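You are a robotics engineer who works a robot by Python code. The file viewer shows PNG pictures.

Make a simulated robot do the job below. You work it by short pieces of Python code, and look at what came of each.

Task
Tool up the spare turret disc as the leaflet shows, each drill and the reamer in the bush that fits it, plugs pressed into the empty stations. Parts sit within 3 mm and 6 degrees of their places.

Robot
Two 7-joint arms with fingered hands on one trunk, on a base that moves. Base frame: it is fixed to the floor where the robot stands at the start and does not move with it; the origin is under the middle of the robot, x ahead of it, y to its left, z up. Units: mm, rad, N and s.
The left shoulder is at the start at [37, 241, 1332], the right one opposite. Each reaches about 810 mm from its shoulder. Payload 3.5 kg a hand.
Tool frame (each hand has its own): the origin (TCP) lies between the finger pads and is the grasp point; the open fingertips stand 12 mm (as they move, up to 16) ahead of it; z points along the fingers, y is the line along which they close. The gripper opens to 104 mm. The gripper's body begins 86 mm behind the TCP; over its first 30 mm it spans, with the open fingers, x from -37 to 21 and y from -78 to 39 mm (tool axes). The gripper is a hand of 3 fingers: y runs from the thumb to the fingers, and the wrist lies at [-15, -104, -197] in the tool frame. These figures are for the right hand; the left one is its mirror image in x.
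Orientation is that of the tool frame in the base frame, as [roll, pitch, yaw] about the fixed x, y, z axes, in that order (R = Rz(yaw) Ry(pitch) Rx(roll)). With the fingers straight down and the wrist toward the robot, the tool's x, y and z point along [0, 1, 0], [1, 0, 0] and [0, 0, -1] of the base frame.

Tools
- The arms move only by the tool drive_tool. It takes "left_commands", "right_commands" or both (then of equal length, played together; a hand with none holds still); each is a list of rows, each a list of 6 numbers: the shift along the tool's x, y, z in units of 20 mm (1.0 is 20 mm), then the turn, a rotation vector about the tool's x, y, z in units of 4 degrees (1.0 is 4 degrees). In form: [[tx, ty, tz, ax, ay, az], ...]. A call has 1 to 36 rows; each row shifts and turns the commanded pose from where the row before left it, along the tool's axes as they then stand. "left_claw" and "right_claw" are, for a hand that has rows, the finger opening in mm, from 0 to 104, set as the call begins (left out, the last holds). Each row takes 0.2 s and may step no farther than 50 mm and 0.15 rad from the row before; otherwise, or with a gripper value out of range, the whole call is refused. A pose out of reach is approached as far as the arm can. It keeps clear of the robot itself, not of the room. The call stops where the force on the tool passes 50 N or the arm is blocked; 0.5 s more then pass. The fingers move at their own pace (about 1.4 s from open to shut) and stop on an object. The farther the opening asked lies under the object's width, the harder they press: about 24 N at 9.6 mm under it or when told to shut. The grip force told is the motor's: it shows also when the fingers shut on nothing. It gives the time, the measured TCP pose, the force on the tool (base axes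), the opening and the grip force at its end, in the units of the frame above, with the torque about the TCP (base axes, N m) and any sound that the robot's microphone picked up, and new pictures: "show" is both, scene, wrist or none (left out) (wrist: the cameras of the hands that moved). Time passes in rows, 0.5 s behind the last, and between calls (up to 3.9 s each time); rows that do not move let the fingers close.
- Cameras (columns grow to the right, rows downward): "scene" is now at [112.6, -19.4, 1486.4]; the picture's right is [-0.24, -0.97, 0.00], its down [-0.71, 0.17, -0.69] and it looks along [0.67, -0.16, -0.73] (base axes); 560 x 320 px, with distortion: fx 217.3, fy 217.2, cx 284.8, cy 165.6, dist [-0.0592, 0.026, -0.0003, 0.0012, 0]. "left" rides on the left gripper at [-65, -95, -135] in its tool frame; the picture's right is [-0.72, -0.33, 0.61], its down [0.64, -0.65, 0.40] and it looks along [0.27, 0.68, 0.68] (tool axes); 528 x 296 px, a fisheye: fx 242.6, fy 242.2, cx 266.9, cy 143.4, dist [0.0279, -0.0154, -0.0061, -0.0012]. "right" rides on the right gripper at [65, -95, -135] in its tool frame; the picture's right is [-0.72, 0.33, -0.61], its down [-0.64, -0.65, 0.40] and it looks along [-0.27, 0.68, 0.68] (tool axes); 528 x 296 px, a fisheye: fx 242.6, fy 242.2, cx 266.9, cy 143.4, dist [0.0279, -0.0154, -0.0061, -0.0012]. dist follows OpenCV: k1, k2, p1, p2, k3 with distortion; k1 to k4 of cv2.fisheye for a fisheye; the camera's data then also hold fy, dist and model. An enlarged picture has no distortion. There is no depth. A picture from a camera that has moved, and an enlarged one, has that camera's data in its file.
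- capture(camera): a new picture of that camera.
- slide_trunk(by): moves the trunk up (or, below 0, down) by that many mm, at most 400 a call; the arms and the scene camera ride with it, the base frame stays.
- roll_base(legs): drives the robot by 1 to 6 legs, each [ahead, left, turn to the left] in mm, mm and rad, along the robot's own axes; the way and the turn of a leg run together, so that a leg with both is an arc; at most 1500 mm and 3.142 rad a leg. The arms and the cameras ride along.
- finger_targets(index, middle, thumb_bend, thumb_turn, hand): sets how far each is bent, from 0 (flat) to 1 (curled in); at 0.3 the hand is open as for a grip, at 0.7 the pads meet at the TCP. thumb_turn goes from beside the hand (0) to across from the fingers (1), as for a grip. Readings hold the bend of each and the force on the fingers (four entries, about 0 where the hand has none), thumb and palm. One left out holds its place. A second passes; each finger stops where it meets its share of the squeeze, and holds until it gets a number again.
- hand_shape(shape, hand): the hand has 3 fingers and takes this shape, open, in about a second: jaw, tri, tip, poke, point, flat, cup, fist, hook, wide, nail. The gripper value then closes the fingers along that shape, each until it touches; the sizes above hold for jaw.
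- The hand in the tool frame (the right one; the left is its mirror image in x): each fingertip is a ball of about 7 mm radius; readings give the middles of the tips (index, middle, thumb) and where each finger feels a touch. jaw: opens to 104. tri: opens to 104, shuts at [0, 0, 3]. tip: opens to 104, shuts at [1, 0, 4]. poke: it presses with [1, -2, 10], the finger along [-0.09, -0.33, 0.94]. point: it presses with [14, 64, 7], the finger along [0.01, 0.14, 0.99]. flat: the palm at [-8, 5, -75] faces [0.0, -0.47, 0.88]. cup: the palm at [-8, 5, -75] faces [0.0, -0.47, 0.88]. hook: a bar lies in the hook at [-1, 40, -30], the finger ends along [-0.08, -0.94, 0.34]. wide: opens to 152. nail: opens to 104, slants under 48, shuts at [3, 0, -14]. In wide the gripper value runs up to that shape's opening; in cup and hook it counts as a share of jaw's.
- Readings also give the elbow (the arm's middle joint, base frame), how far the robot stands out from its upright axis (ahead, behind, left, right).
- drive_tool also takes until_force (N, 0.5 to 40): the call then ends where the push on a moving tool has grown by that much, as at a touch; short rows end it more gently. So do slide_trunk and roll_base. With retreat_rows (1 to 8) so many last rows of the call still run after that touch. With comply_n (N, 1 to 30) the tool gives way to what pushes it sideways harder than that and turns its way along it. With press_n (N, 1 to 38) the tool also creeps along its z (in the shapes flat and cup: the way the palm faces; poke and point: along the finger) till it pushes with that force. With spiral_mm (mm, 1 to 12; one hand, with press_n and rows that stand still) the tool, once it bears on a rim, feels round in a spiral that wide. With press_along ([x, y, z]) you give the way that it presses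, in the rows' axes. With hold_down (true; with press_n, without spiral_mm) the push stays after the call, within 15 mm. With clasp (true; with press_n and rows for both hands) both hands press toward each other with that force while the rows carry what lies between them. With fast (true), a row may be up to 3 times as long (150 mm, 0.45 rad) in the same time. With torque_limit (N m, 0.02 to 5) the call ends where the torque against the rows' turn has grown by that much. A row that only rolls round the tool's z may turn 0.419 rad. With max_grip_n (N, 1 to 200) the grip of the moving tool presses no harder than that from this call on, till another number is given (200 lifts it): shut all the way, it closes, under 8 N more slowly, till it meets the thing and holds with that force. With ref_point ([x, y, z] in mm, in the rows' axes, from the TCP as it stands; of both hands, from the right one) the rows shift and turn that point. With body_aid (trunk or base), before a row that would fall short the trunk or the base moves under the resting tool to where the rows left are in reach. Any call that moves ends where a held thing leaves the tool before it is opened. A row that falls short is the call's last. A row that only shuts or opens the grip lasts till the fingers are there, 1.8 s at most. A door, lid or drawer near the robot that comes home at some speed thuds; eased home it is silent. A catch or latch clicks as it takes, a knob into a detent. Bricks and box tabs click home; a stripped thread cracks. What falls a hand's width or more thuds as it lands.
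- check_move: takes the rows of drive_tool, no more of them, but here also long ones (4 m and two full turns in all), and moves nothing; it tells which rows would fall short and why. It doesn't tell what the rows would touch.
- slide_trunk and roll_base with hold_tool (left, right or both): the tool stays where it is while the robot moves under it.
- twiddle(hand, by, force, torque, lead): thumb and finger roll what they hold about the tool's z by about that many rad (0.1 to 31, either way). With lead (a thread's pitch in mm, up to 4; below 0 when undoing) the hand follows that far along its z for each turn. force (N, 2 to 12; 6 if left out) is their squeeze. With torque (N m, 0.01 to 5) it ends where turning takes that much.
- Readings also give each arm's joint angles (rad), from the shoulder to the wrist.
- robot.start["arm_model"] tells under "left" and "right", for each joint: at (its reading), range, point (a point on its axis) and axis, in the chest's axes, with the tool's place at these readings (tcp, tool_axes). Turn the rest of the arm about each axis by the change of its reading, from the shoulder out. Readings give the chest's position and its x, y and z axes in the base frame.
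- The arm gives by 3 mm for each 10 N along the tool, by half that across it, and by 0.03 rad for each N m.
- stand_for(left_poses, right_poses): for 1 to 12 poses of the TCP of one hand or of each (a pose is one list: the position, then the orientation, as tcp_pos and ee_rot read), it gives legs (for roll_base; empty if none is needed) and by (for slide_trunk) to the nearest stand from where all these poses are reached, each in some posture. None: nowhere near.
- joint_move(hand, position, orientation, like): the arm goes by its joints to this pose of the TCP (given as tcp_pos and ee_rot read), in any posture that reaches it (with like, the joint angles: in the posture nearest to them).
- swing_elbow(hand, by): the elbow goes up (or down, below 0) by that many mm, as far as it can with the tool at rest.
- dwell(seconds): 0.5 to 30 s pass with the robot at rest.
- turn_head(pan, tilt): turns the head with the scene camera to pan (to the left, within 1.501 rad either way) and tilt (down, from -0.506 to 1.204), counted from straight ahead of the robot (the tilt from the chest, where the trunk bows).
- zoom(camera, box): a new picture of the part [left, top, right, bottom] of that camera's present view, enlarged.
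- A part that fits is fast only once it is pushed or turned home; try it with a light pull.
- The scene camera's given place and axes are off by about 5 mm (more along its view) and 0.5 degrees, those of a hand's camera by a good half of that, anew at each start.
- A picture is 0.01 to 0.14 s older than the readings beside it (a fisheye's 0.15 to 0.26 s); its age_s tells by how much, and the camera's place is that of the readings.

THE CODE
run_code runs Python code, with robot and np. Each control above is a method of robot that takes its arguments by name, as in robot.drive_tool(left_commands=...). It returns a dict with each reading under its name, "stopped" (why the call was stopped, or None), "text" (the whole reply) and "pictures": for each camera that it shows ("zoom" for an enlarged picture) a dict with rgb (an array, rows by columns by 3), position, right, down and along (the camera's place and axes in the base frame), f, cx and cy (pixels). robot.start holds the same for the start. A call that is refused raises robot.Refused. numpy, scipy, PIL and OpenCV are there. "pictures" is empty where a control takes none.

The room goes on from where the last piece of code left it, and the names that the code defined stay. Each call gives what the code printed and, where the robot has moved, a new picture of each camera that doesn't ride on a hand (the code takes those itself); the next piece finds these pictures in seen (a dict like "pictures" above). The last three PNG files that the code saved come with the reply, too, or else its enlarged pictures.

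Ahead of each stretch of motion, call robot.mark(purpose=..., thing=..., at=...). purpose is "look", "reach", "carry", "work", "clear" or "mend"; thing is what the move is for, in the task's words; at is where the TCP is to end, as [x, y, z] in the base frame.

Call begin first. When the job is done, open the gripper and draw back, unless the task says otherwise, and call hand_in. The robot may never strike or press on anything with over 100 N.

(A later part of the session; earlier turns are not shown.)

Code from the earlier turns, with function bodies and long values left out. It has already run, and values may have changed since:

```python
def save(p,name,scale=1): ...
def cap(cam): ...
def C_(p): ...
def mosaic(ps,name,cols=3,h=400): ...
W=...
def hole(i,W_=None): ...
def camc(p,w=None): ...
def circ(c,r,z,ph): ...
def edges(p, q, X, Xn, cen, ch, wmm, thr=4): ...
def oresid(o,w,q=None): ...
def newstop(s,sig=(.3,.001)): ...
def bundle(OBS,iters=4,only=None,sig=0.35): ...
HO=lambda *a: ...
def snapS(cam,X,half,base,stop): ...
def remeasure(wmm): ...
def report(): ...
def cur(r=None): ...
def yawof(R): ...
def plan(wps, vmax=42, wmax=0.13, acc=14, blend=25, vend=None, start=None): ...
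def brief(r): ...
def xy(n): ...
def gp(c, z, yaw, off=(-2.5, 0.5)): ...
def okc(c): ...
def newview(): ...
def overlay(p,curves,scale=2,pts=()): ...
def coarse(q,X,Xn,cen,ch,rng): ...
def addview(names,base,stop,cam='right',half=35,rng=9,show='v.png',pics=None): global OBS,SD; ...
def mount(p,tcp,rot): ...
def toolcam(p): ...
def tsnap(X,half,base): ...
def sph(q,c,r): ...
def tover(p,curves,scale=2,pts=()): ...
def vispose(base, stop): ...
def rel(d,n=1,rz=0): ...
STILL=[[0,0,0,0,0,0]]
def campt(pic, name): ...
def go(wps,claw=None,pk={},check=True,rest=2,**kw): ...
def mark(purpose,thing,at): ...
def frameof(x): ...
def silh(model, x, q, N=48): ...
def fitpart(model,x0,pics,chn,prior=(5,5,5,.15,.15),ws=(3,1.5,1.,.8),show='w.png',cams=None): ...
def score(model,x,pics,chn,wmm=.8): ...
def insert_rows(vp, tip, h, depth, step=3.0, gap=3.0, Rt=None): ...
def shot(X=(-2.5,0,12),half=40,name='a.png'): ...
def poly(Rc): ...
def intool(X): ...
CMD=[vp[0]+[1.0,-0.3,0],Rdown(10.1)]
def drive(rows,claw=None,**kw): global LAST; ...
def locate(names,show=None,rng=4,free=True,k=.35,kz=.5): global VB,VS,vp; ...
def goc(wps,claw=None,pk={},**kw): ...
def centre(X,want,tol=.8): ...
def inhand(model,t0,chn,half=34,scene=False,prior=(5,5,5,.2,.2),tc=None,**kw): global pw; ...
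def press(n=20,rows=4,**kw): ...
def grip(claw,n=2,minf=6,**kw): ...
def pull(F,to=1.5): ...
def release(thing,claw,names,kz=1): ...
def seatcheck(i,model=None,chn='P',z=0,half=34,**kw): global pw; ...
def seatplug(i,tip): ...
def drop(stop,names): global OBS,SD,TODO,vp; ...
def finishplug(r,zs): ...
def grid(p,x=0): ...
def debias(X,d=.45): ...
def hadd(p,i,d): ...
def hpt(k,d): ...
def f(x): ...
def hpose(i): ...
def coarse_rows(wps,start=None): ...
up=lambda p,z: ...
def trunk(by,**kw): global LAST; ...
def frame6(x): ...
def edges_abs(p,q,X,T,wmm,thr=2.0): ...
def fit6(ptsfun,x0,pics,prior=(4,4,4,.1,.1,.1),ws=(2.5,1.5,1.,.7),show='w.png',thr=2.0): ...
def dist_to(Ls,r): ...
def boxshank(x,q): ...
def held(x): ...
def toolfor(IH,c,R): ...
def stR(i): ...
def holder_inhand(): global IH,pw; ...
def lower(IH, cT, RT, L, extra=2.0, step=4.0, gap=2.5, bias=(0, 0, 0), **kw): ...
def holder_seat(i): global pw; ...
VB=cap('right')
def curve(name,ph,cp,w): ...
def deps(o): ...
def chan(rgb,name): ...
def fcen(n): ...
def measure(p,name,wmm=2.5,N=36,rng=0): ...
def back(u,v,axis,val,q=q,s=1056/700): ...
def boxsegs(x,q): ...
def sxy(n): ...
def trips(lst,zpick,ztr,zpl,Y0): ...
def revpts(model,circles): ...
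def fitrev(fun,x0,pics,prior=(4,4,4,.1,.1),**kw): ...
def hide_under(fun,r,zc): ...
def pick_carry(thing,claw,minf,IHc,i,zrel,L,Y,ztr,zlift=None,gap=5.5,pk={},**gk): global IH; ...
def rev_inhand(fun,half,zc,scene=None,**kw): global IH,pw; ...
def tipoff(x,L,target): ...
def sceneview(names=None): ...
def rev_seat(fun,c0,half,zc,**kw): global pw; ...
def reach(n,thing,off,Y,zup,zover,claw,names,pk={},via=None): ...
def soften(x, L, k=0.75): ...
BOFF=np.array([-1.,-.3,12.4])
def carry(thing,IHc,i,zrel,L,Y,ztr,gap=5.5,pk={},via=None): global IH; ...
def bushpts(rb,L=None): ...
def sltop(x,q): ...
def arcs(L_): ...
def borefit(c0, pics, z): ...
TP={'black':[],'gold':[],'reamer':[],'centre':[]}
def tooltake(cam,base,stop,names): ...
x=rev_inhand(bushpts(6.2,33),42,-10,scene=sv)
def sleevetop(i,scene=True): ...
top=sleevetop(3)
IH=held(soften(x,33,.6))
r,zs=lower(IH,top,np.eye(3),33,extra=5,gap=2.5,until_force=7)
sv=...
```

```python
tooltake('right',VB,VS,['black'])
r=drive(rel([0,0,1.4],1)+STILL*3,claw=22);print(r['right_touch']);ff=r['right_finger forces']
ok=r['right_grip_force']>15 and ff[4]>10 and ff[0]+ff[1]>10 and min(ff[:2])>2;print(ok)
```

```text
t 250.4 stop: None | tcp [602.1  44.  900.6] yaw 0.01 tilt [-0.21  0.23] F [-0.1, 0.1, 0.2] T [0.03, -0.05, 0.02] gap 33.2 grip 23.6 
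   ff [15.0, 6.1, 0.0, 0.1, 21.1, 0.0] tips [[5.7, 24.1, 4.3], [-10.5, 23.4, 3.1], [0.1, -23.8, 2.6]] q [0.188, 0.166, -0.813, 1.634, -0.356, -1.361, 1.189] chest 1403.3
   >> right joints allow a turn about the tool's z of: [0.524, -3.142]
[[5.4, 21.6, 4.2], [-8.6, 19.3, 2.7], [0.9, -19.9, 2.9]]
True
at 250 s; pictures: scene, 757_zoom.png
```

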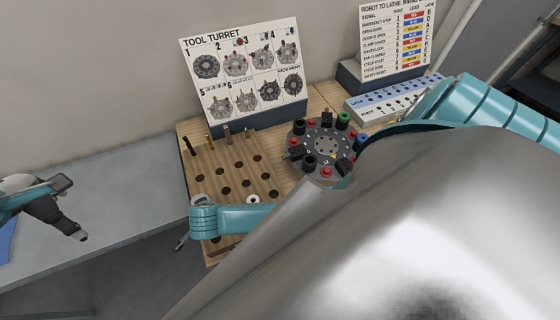

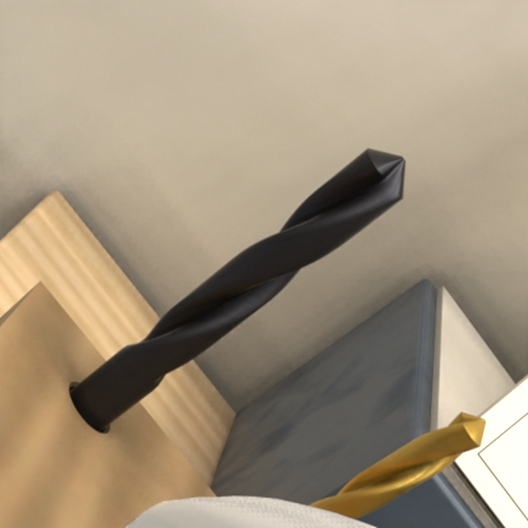

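```python
carry('yellow bush',(0,.9,12.5),8,45.5,33,-10,1040)
locate(['Q7','Q9','ring'])
sv=sceneview(['Q2','Q4','Q7','Q9','Q12'])
x=rev_inhand(bushpts(7.2,33),42,-10,scene=sv)
top=sleevetop(8);tipoff(x,33,top)
```

```text
23 rows
t 255.5 stop: None | tcp [ 751.4 -377.2 1019.1] yaw -9.73 tilt [-0.22  0.27] F [0.7, -0.1, -2.8] T [-0.02, -0.01, -0.04] gap 32.5 grip 24.0 
   ff [15.1, 5.9, 0.1, 0.0, 21.0, 0.1] tips [[6.4, 23.7, 4.5], [-10.4, 23.3, 4.6], [1.1, -24.0, 3.1]] q [-0.143, 0.883, 0.19, 1.719, 0.572, -1.082, 0.565] chest 1403.5
   >> right joints allow a turn about the tool's z of: [2.443, -1.92]
{'Q7': (13, 0.02), 'Q9': (36, 0.06), 'ring': (40, 0.03)}
vis [ 751.28 -378.8  1019.8 ] yaw -9.81 [-0.02  0.34] read [ 751.4 -377.2 1019.1] vis-cmd [ 0.89 -0.41  0.57] [0.34 0.02 0.19]
{'Q2': (15, 0.06), 'Q4': (18, 0.03), 'Q7': (25, 0.06), 'Q9': (23, 0.07), 'Q12': (29, 0.04)}
fit [ 753.19 -378.89 1005.8 ] tilt,yaw [0.73 0.32 0.  ] sd [0.23 0.18 0.3 ] [0.24 0.25 0.01] n [76, 73] med 0.08
in tool [ 0.15  1.92 14.  ]
fit [ 751.38 -378.62  968.17] tilt,yaw [-0.07 -0.01 -0.  ] sd [0.2  0.15 0.29] [0.4  0.17 0.01] n [47, 58] med 0.12
sleeve top [ 0.12 -0.06 -0.1 ]
tip offset [-1.63 -0.14 -4.63] tilt [0.73 0.32]
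at 255 s; pictures: scene, w.png, s.png
```

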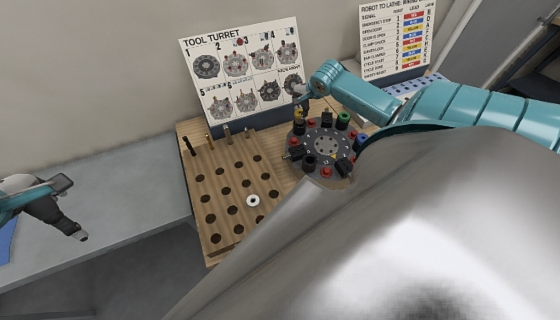

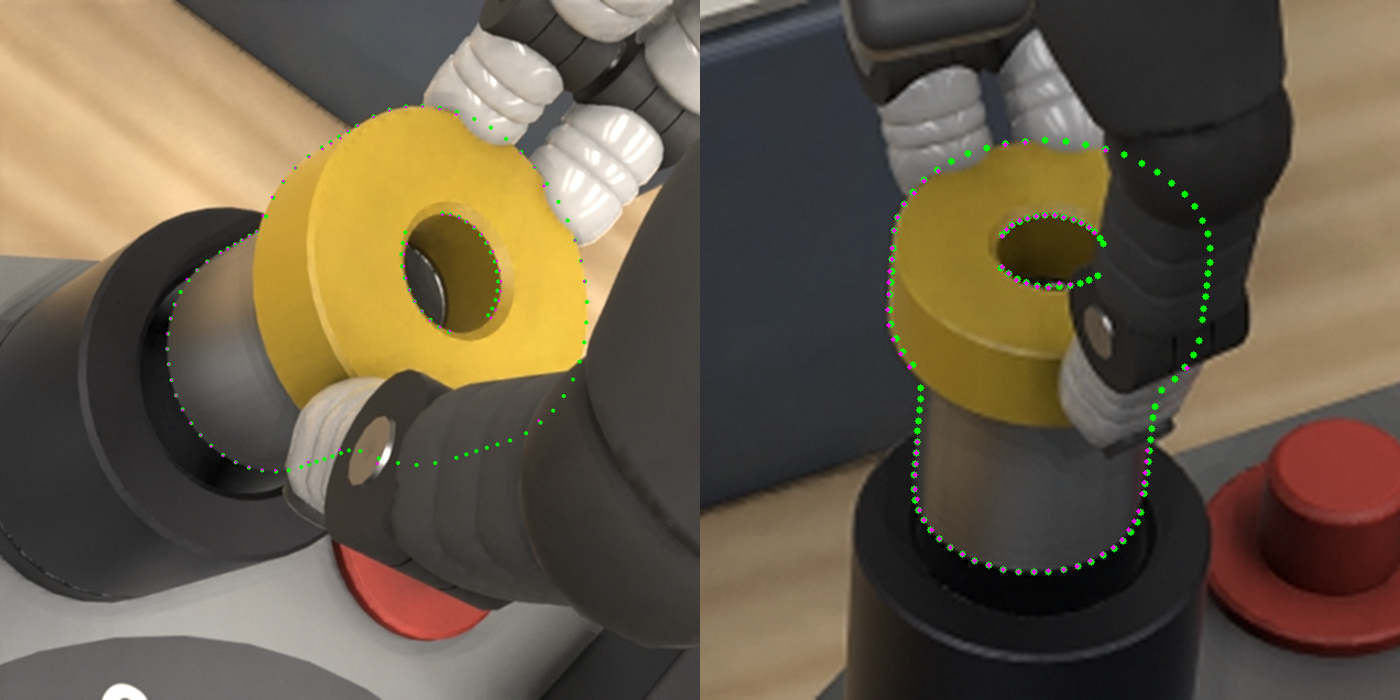

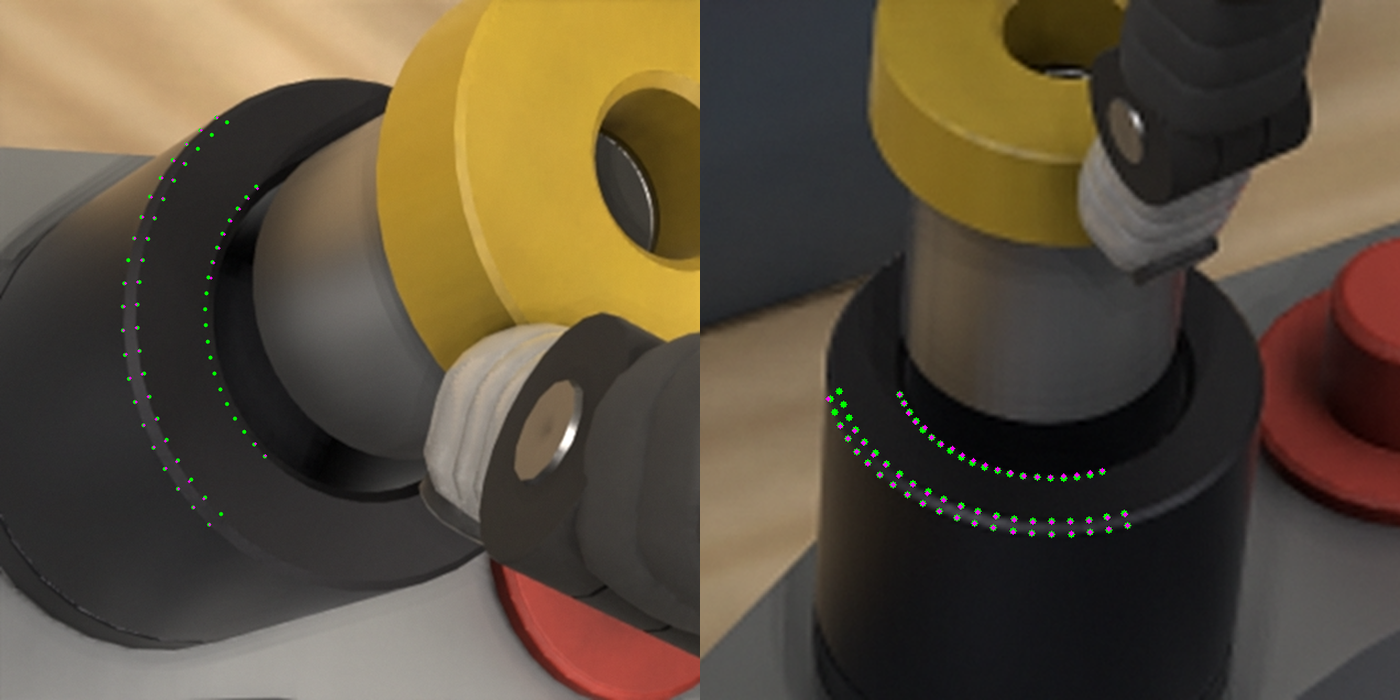

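```python
save(VB,'a.png',2)
top[2]=W['zD']+45.55;IH=held(soften(x,33,.6))
r,zs=lower(IH,top,np.eye(3),33,extra=5,gap=2.5,until_force=7)
if abs(cur()[0][2]-zs)<2.5:
    release('yellow bush',54,['Q7','Q9','ring']);sv=sceneview(['Q2','Q4','Q7','Q9','Q12'])
    pw=snapS('right',top+[0,0,4],34,VB,VS);ps_=snapS('scene',top+[0,0,4],38,*sv)
    xy_=fitrev(bushpts(7.2),np.r_[top+[0,0,1],0,0],[pw,ps_],prior=(1,1,3,.03,.03));print(xy_[:3]-top)
```

```text
t 258.9 stop: stopped in row 13 (right hand): the force on the tool changed by as much as was asked; the commanded pose now lies on the row's line, as far along as the tool got | tcp [ 750.5 -379.6  982.5] yaw -9.84 tilt [ 0.   -0.52] F [-0.2, 0.5, -1.0] T [-0.03, 0.01, 0.04] gap 32.5 grip 23.9 
   ff [15.3, 7.1, 0.0, 0.0, 22.3, 0.0] tips [[6.4, 23.7, 4.5], [-10.8, 22.9, 3.6], [0.8, -25.2, 3.2]] q [-0.127, 0.827, 0.134, 1.635, 0.504, -0.995, 0.553] chest 1403.5
   >> right joints allow a turn about the tool's z of: [2.269, -1.745]
   >> stopped in row 13 (right hand): the force on the tool changed by as much as was asked; the commanded pose now lies on the row's line, as far along as the tool got
above seat 0.24042055074801283
t 260.5 stop: None | tcp [ 751.9 -378.8  981.4] yaw -9.84 tilt [ 0.   -0.52] F [0.1, -0.5, 0.3] T [-0.02, -0.01, 0.02] gap 52.3 grip 0.0 
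   ff [0.1, 0.0, 0.1, 0.1, 0.0, 0.0] tips [[5.8, 34.3, 3.4], [-11.7, 33.7, 4.7], [-0.5, -35.2, 3.0]] q [-0.126, 0.826, 0.133, 1.634, 0.504, -0.993, 0.553] chest 1403.5
   >> right joints allow a turn about the tool's z of: [2.269, -1.745]
{'Q9': (36, 0.07), 'ring': (33, 0.05)}
vis [ 750.41 -378.6   981.  ] yaw -9.87 [ 0.05 -0.42] read [ 751.9 -378.8  981.4] vis-cmd [ 1.49 -0.09  0.2 ] [-0.03  0.14  0.1 ]
{'Q2': (15, 0.02), 'Q4': (18, 0.03), 'Q7': (19, 0.04), 'Q9': (23, 0.06), 'Q12': (29, 0.04)}
fit [ 750.59 -377.81  970.39] tilt,yaw [-0.27  0.23  0.  ] sd [0.38 0.27 0.47] [0.77 0.56 0.01] n [67, 60] med 0.11
[-0.8   0.8   2.12]
at 261 s; pictures: scene, a.png, w.png
```

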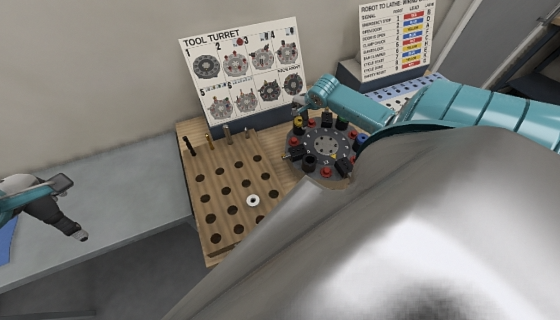

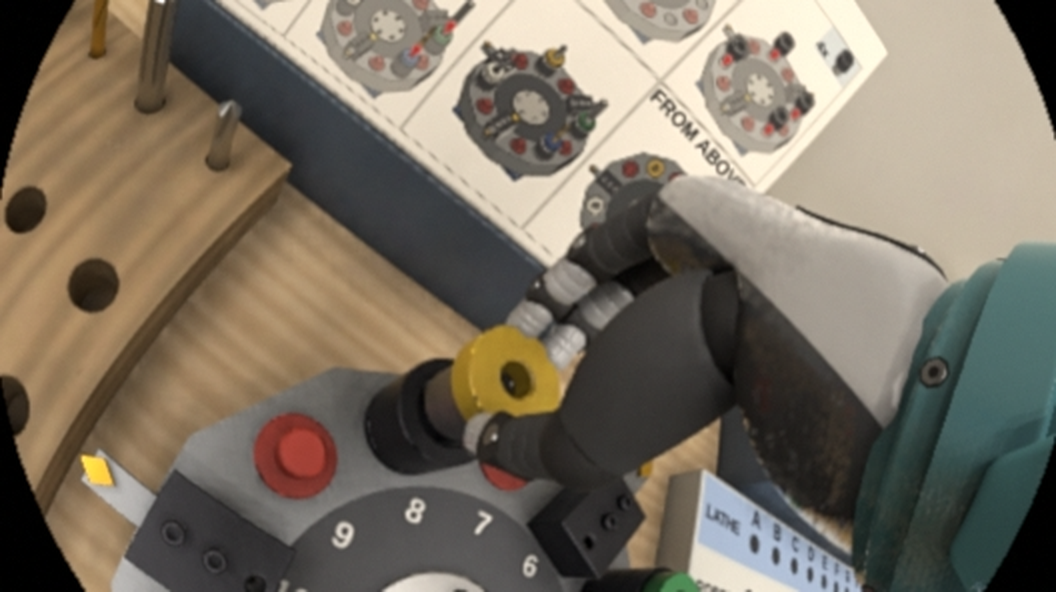

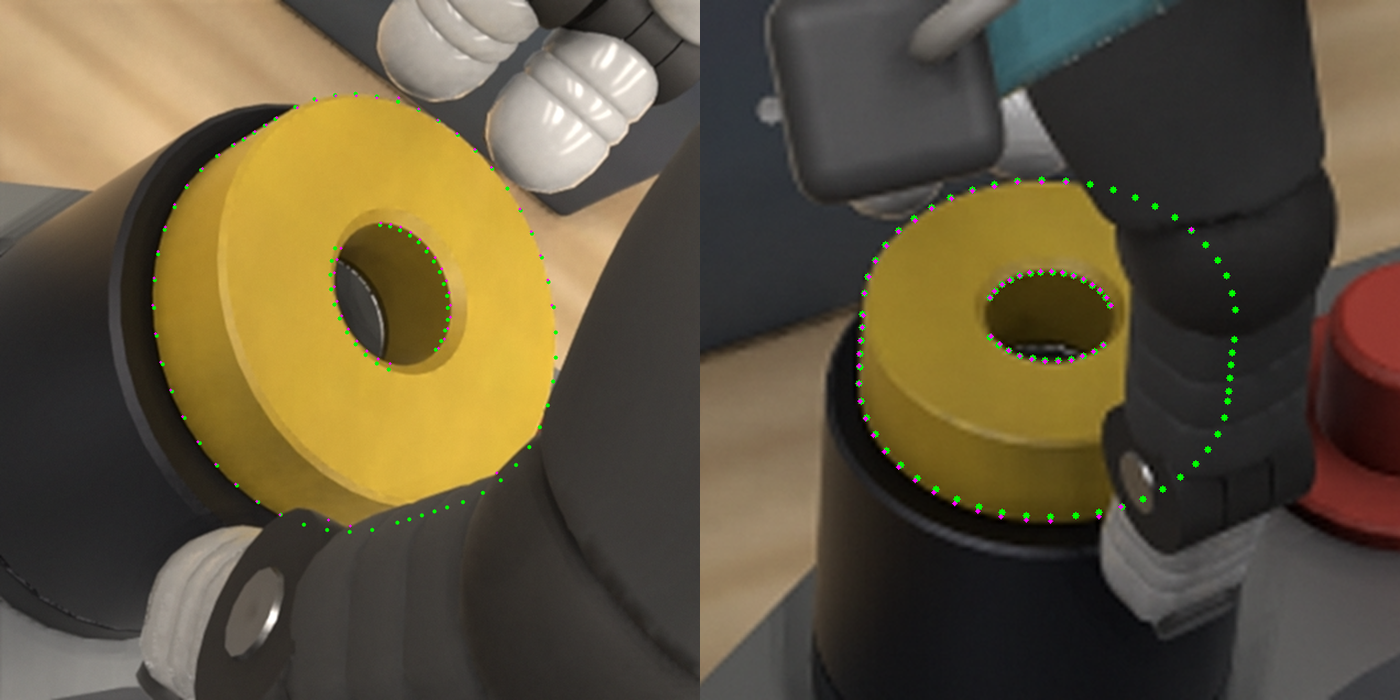

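```python
tooltake('right',VB,VS,['centre','reamer']);VB8,VS8=VB,VS
mosaic([TP['centre'][-1]['rgb'],TP['reamer'][-1]['rgb']],'a.png',cols=2,h=528)
for Y in (10,0,-10,-25):
  for zt in (1032,1100):
    tg=gp(sxy('Bw'),900,0,(0,0));t2_=gp(hole(11),1019,Y,(0,0))
    rows=coarse_rows([(up(CMD[0],1015),-10),(up(tg,985),0),(tg,0),(up(tg,zt),0),(up(t2_,zt),Y),(t2_,Y),(up(t2_,980),Y)])
    c=robot.check_move(right_commands=rows);print(Y,zt,okc(c),'' if okc(c) else c['text'][:300])
```

```text
10 1032 True 
10 1100 False right hand would fall short: row 5, 6 (row 5: joint 4 at its end (1 is at the shoulder); short by 215.0 mm and 0.175 rad; another posture of the arm reaches the last pose; with body_aid the robot looks for a place from which the rows are in reach)
right fingertips at the last pose, as now bent (base
0 1032 True 
0 1100 False right hand would fall short: row 5, 6 (row 5: joint 4 at its end (1 is at the shoulder); short by 215.0 mm and 0.0 rad; another posture of the arm reaches the last pose; with body_aid the robot looks for a place from which the rows are in reach)
right fingertips at the last pose, as now bent (base f
-10 1032 True 
-10 1100 False right hand would fall short: row 5, 6 (row 5: joint 4 at its end (1 is at the shoulder); short by 214.0 mm and 0.175 rad; another posture of the arm reaches the last pose; with body_aid the robot looks for a place from which the rows are in reach)
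right fingertips at the last pose, as now bent (base
-25 1032 True 
-25 1100 False right hand would fall short: row 5, 6 (row 5: joint 4 at its end (1 is at the shoulder); short by 214.0 mm and 0.436 rad; another posture of the arm reaches the last pose; with body_aid the robot looks for a place from which the rows are in reach)
right fingertips at the last pose, as now bent (base
at 261 s; pictures: scene, a.png
```

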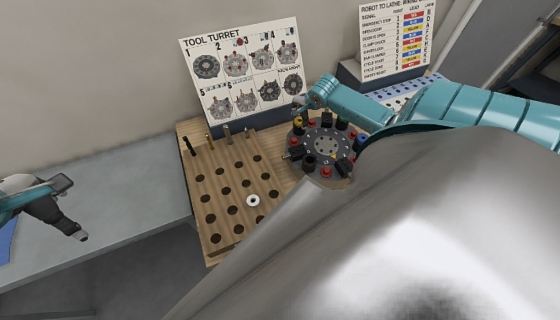

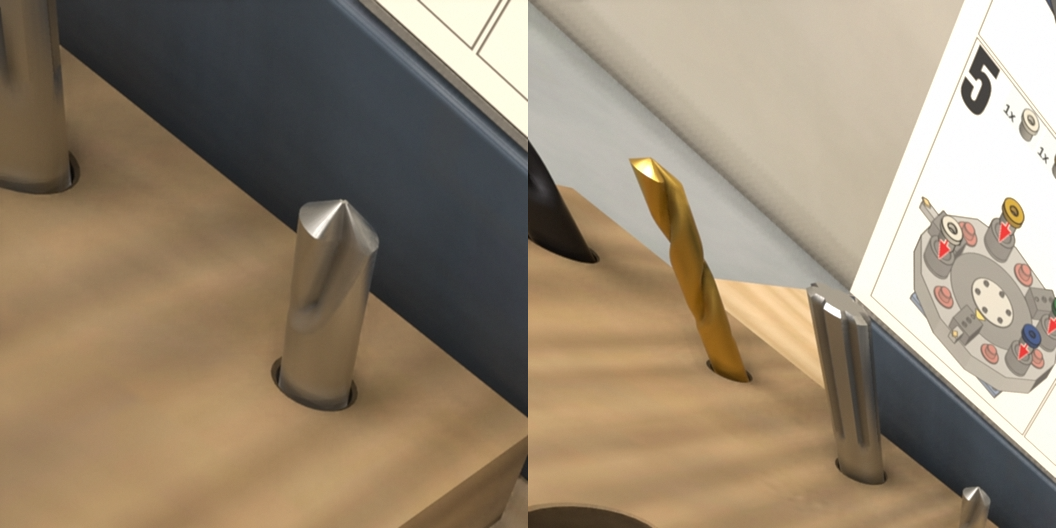

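```python
tooltake('right',VB,VS,['gold'])
LF8=snapS('right',np.array([915,-90,930.]),110,VB,VS);save(LF8,'b.png',2)
reach('Bw','white bush',np.array(BOFF)+[0,0,-.5],0,1015,985,54,['Bw'])
print(intool(np.r_[sxy('Bw')[:2],W['zT']]));save(VB,'a.png',2)
```

```text
16 rows
t 263.8 stop: None | tcp [587.2 -98.2 897.6] yaw -0.10 tilt [-0.09  0.  ] F [0.4, -0.2, -0.5] T [-0.04, -0.04, 0.0] gap 52.3 grip 0.1 
   ff [0.1, 0.0, 0.1, 0.1, 0.0, 0.0] tips [[5.8, 34.3, 3.4], [-11.7, 33.7, 4.7], [-0.5, -35.2, 3.0]] q [-0.195, 0.367, -0.452, 1.953, -0.293, -1.185, 0.965] chest 1403.9
   >> right joints allow a turn about the tool's z of: [0.698, -4.887]
{'Bw': (23, 0.09)}
vis [587.19 -98.12 898.29] yaw 0.00 [0.04 0.08] read [587.2 -98.2 897.6] vis-cmd [-0.22  1.08 -0.78] [ 0.08 -0.04  0.  ]
[-2.12 -0.12 11.11]
at 264 s; pictures: scene, b.png, a.png
```

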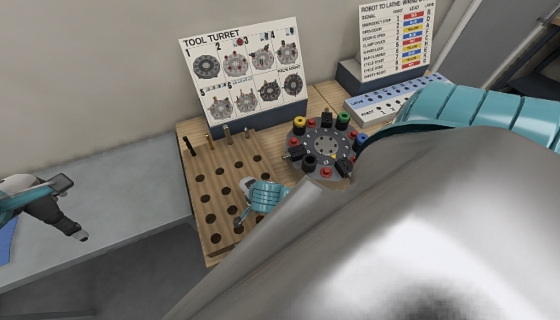

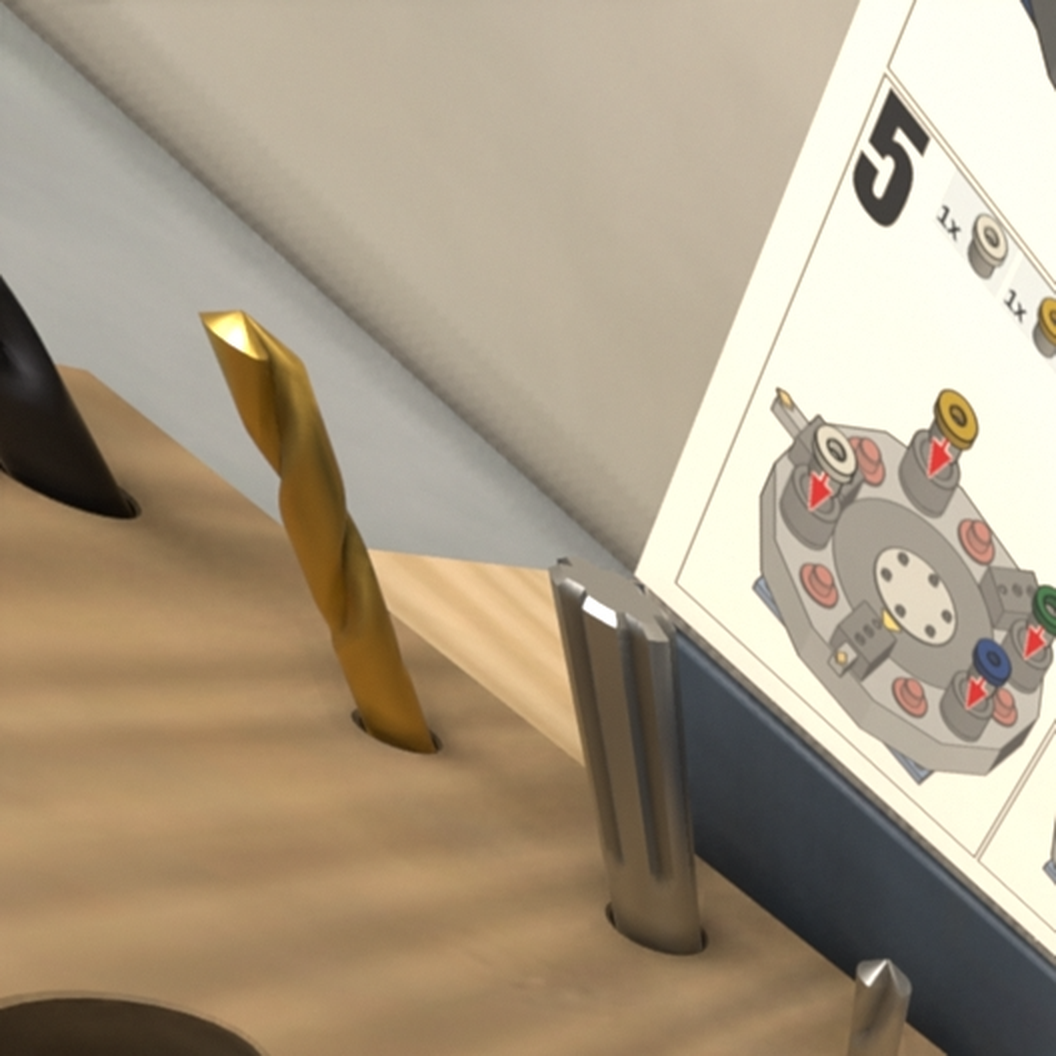

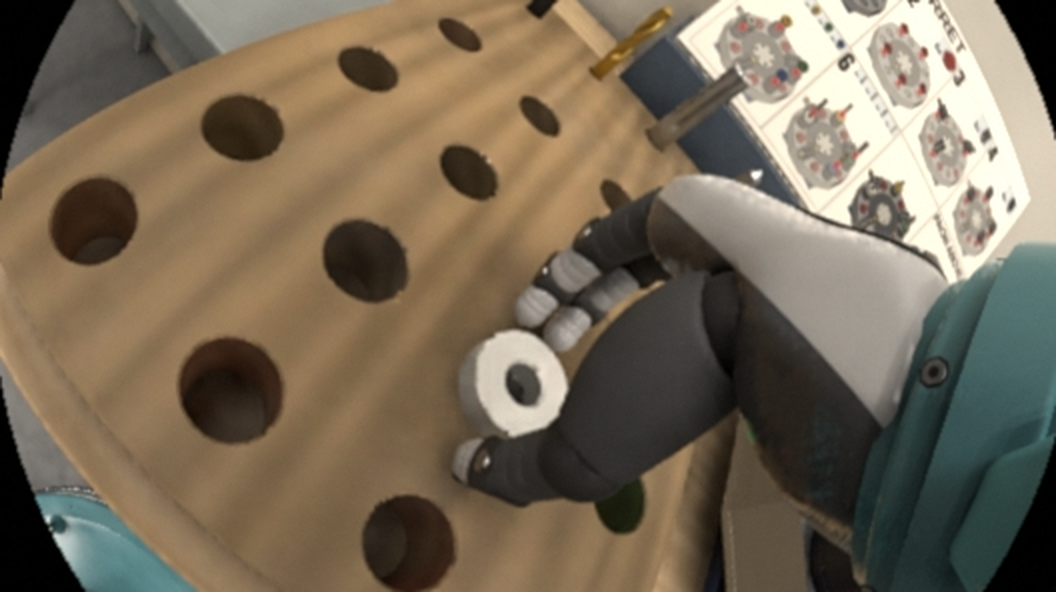

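```python
tooltake('right',VB,VS,['gold','reamer']);VBw,VSw=VB,VS
LFw=snapS('right',np.array([915,-90,930.]),110,VB,VS)
r=drive(rel([-.9,0,-.5],1)+STILL*3,claw=22);print(r['right_touch']);ff=r['right_finger forces']
ok=r['right_grip_force']>15 and ff[4]>10 and ff[0]+ff[1]>10 and min(ff[:2])>2;print(ok);save(LFw,'a.png',2)
```

```text
t 265.1 stop: None | tcp [586.6 -99.4 898.1] yaw -0.10 tilt [ 0.03 -0.  ] F [-0.5, -0.5, 0.2] T [0.02, -0.03, 0.03] gap 32.0 grip 23.9 
   ff [16.0, 6.7, 0.1, 0.1, 22.6, 0.0] tips [[6.1, 25.5, 3.8], [-11.2, 24.2, 2.8], [0.6, -24.3, 3.1]] q [-0.199, 0.37, -0.45, 1.958, -0.291, -1.187, 0.963] chest 1403.9
   >> right joints allow a turn about the tool's z of: [0.698, -4.887]
[[5.5, 20.5, 4.0], [-9.8, 19.2, 3.5], [0.5, -18.3, 2.8]]
True
at 265 s; pictures: scene, a.png
```

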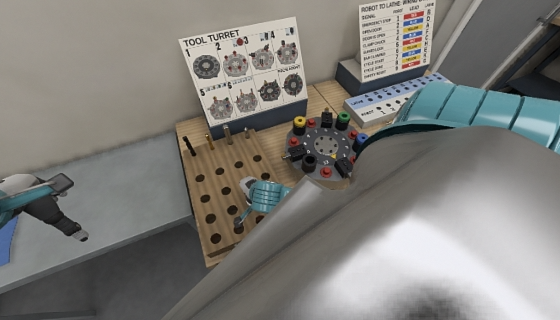

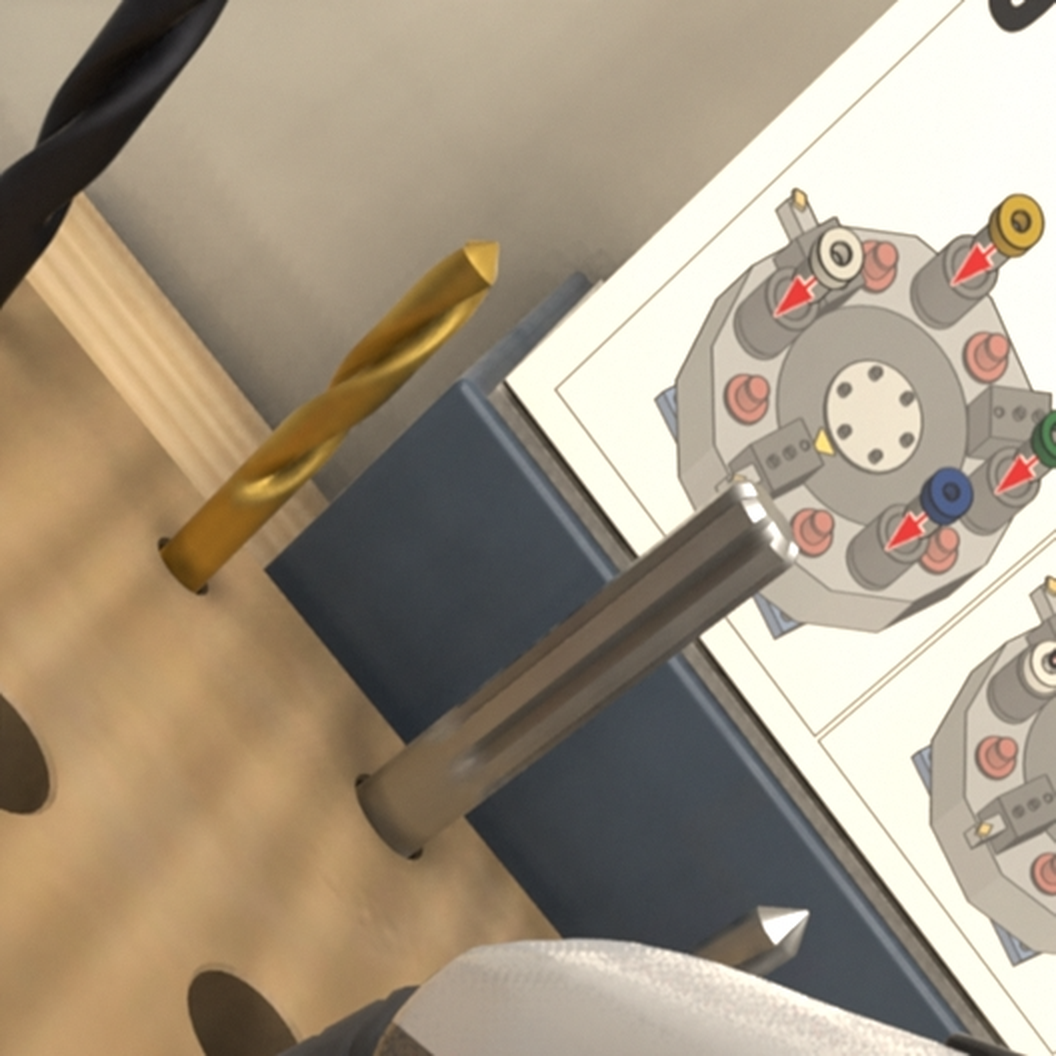

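```python
carry('white bush',(0,1.3,11.3),11,45.5,33,0,1036)
locate(['Q9','Q12','ring'],show='v.png')
sv=sceneview(['Q2','Q4','Q7','Q9','Q12'])
x=rev_inhand(bushpts(8.2,33),42,-10,scene=sv)
top=sleevetop(11);tipoff(x,33,top)
```

```text
16 rows
t 268.3 stop: None | tcp [ 592.3 -317.1 1019.9] yaw -0.10 tilt [-0.09  0.11] F [0.1, 0.1, -2.8] T [0.02, 0.02, -0.01] gap 31.9 grip 24.5 
   ff [15.3, 6.8, 0.0, 0.1, 21.7, 0.0] tips [[6.3, 24.0, 4.0], [-11.9, 24.1, 4.1], [0.6, -24.3, 3.1]] q [-0.761, 0.707, 0.428, 2.309, 0.435, -1.054, 0.623] chest 1403.4
   >> right joints allow a turn about the tool's z of: [1.745, -5.585]
{'Q9': (9, 0.1), 'Q12': (30, 0.03), 'ring': (46, 0.1)}
vis [ 591.54 -317.98 1020.  ] yaw -0.03 [0.04 0.12] read [ 592.3 -317.1 1019.9] vis-cmd [-0.05 -0.72  1.96] [ 0.12 -0.04 -0.03]
{'Q2': (15, 0.16), 'Q4': (6, 0.62), 'Q9': (22, 0.03), 'Q12': (29, 0.05)}
fit [ 593.06 -319.11 1007.15] tilt,yaw [-0.58 -0.08  0.  ] sd [0.28 0.19 0.42] [0.22 0.28 0.01] n [77, 79] med 0.13
in tool [-1.15  1.51 12.85]
fit [ 592.74 -317.45  968.22] tilt,yaw [-0.02  0.   -0.  ] sd [0.19 0.13 0.31] [0.18 0.17 0.01] n [42, 37] med 0.11
sleeve top [-0.14 -0.17 -0.06]
tip offset [-0.37  2.   -5.93] tilt [-0.58 -0.08]
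at 268 s; pictures: scene, v.png, w.png, s.png
```

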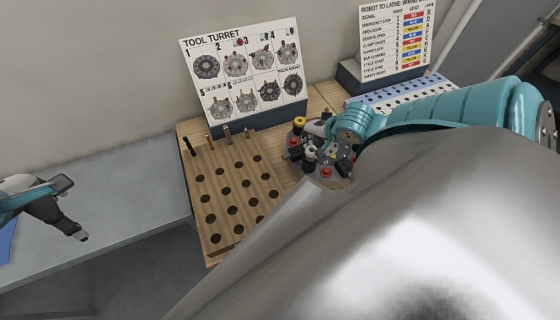

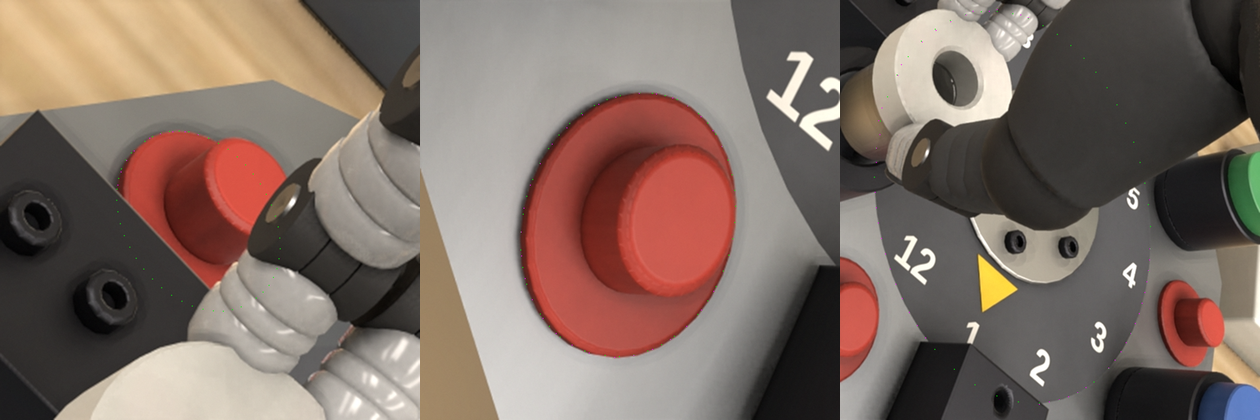

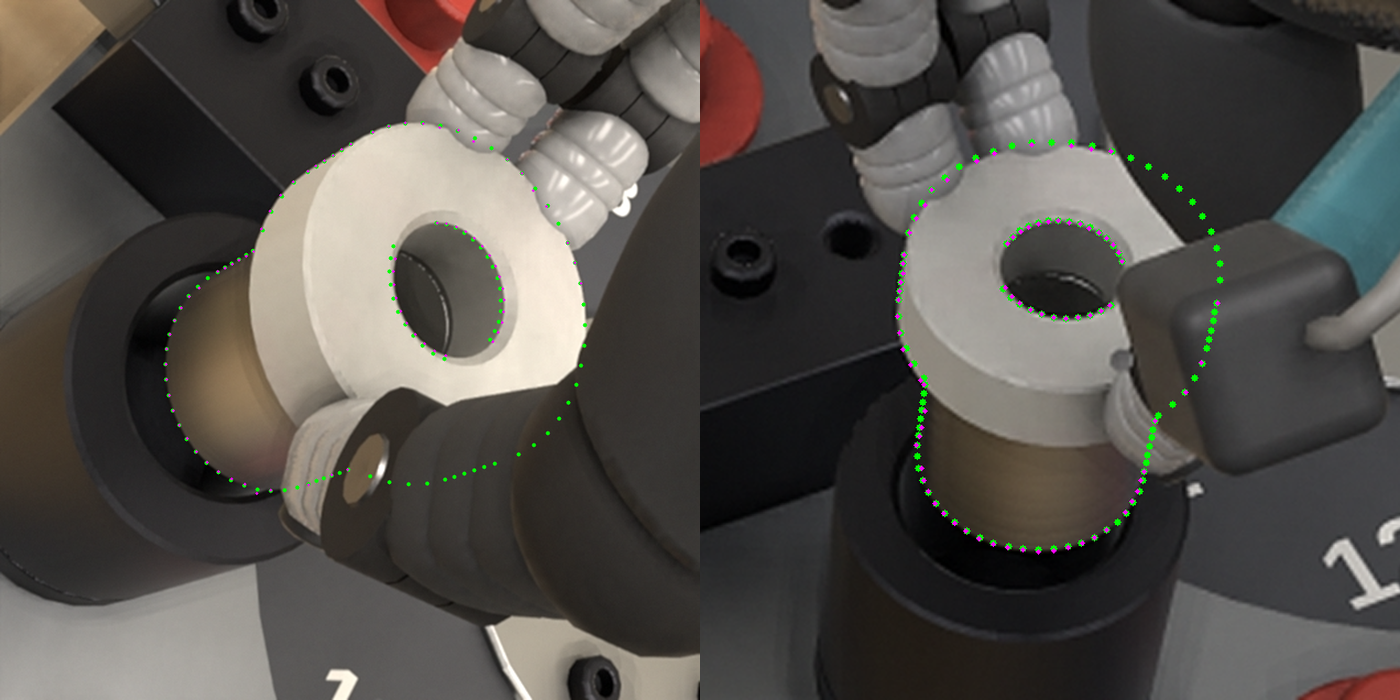

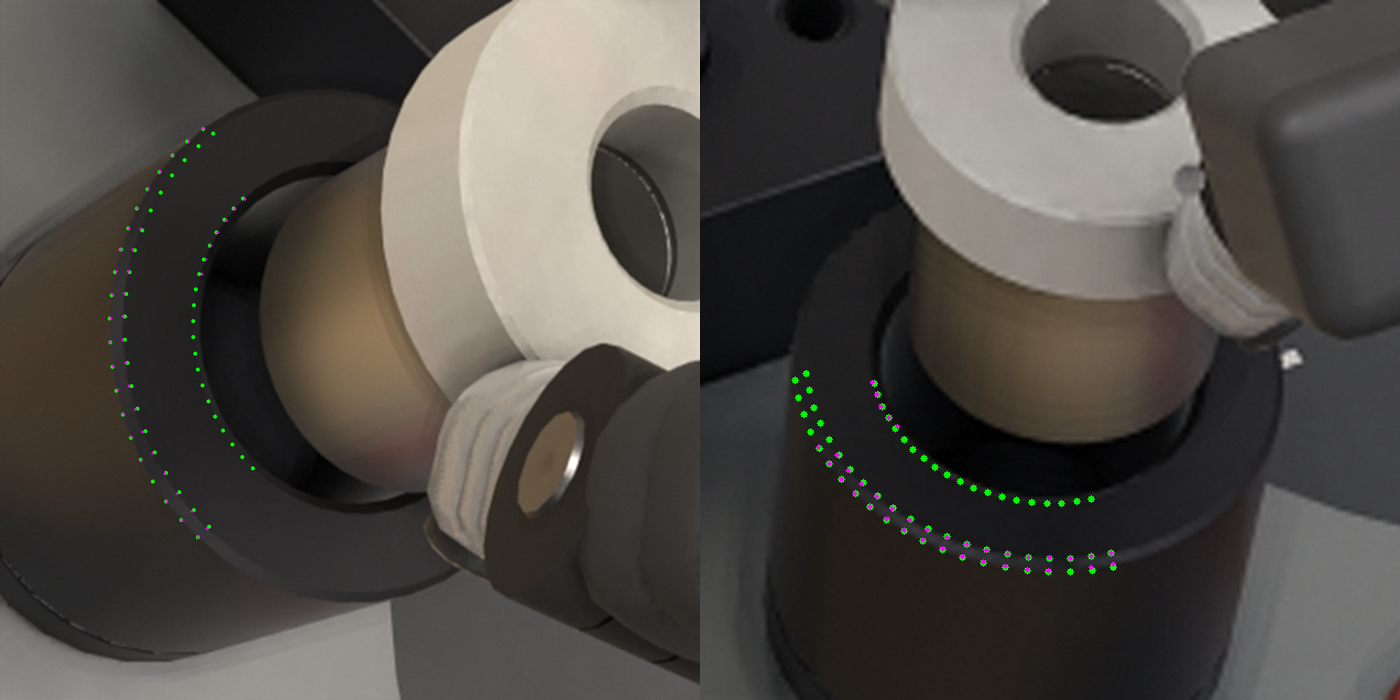

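```python
top[2]=W['zD']+45.55;IH=held(soften(x,33,.6))
r,zs=lower(IH,top,np.eye(3),33,extra=5,gap=2.5,until_force=7)
if abs(cur()[0][2]-zs)<2.5:
    release('white bush',54,['Q12','ring']);sv=sceneview(['Q2','Q9','Q12'])
    pw=snapS('right',top+[0,0,4],34,VB,VS);ps_=snapS('scene',top+[0,0,4],38,*sv)
    xw=fitrev(bushpts(8.2),np.r_[top+[0,0,1],0,0],[pw,ps_],prior=(1,1,3,.03,.03));print(xw[:3]-top)
```

```text
t 271.8 stop: stopped in row 14 (right hand): the force on the tool changed by as much as was asked; the commanded pose now lies on the row's line, as far along as the tool got | tcp [ 591.4 -315.6  980.3] yaw -0.10 tilt [0.09 0.63] F [0.3, -1.4, -0.4] T [-0.02, 0.02, -0.06] gap 31.8 grip 23.6 
   ff [16.7, 7.1, 0.0, 0.0, 23.3, 0.0] tips [[6.3, 24.0, 4.0], [-11.5, 23.2, 3.3], [0.6, -24.3, 3.1]] q [-0.717, 0.658, 0.333, 2.203, 0.363, -0.956, 0.602] chest 1403.3
   >> right joints allow a turn about the tool's z of: [1.92, -0.698]
   >> stopped in row 14 (right hand): the force on the tool changed by as much as was asked; the commanded pose now lies on the row's line, as far along as the tool got
above seat -0.8345082324865416
t 273.4 stop: None | tcp [ 591.4 -315.5  979.7] yaw -0.10 tilt [-0.03  0.63] F [-0.2, 0.5, -0.5] T [0.01, 0.02, -0.01] gap 53.9 grip 0.1 
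   ff [0.0, 0.1, 0.0, 0.0, 0.0, 0.0] tips [[5.8, 34.3, 3.6], [-10.9, 34.4, 3.1], [-0.5, -35.3, 2.8]] q [-0.719, 0.654, 0.333, 2.204, 0.361, -0.956, 0.602] chest 1403.4
   >> right joints allow a turn about the tool's z of: [1.92, -0.698]
{'Q12': (28, 0.03), 'ring': (27, 0.07)}
vis [ 591.07 -315.62  981.28] yaw -0.08 [0.07 0.56] read [ 591.4 -315.5  979.7] vis-cmd [-0.15  0.25  2.3 ] [ 0.2  -0.12 -0.07]
{'Q2': (15, 0.04), 'Q9': (20, 0.05), 'Q12': (29, 0.06)}
fit [ 592.33 -316.39  970.19] tilt,yaw [-0.12  0.98 -0.  ] sd [0.38 0.23 0.51] [0.79 0.62 0.01] n [66, 63] med 0.09
[-0.42  1.06  1.91]
at 273 s; pictures: scene, w.png
```

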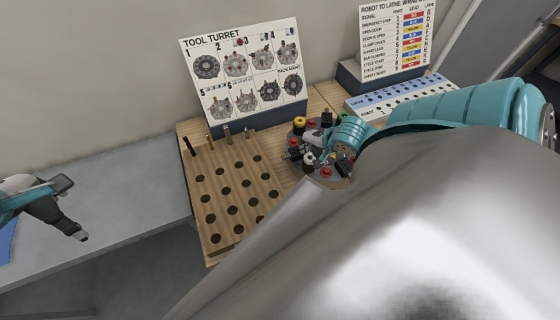

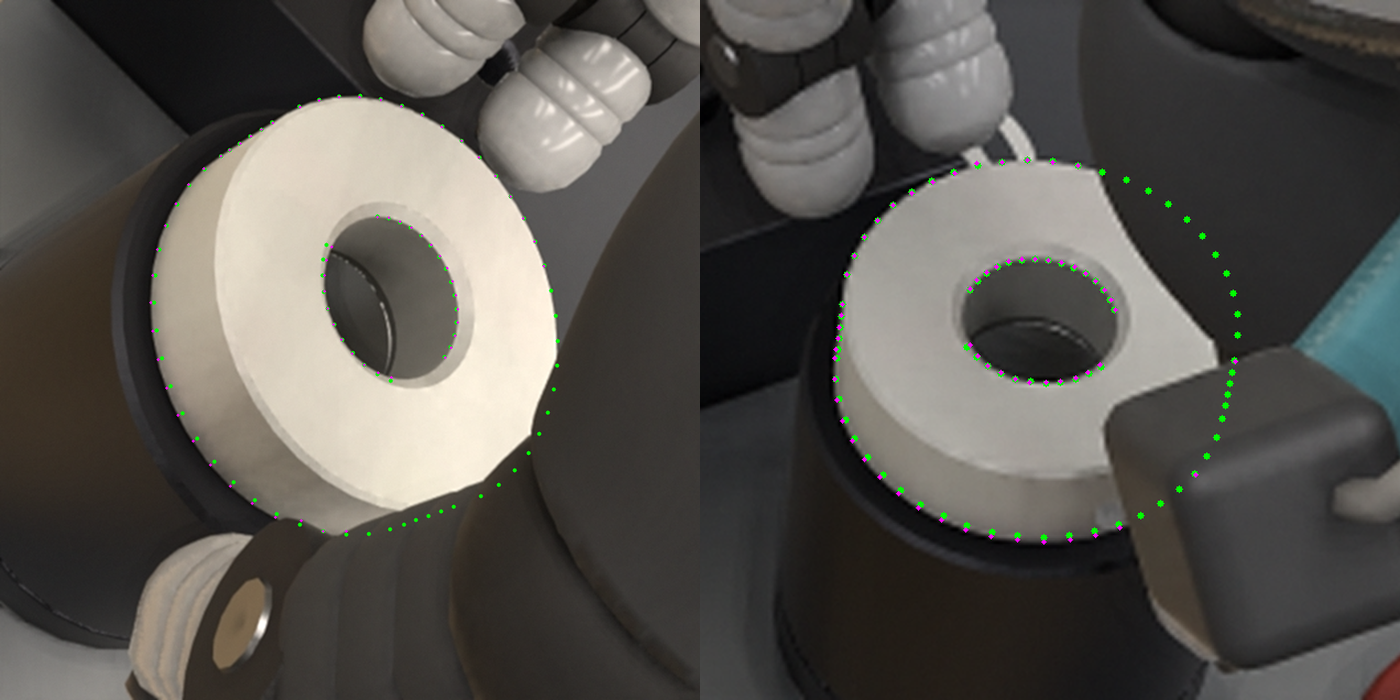

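```python
svT=sceneview(['Q2','Q9','Q12'])
tooltake('scene',*svT,['black','gold','reamer','centre'])
mosaic([TP[n][-1]['rgb'] for n in TP],'a.png',cols=2,h=500)
print({n:[p['stop'] for p in TP[n]] for n in TP})
mosaic([p['rgb'] for n in TP for p in TP[n][:-1]],'b.png',cols=3,h=450)
```

```text
{'Q2': (15, 0.06), 'Q9': (20, 0.05), 'Q12': (29, 0.07)}
{'black': ['r63', 'r68', 's78'], 'gold': ['r63', 'r71', 'r73', 's78'], 'reamer': ['r71', 'r73', 's78'], 'centre': ['r71', 's78']}
at 273 s; pictures: a.png, b.png
```

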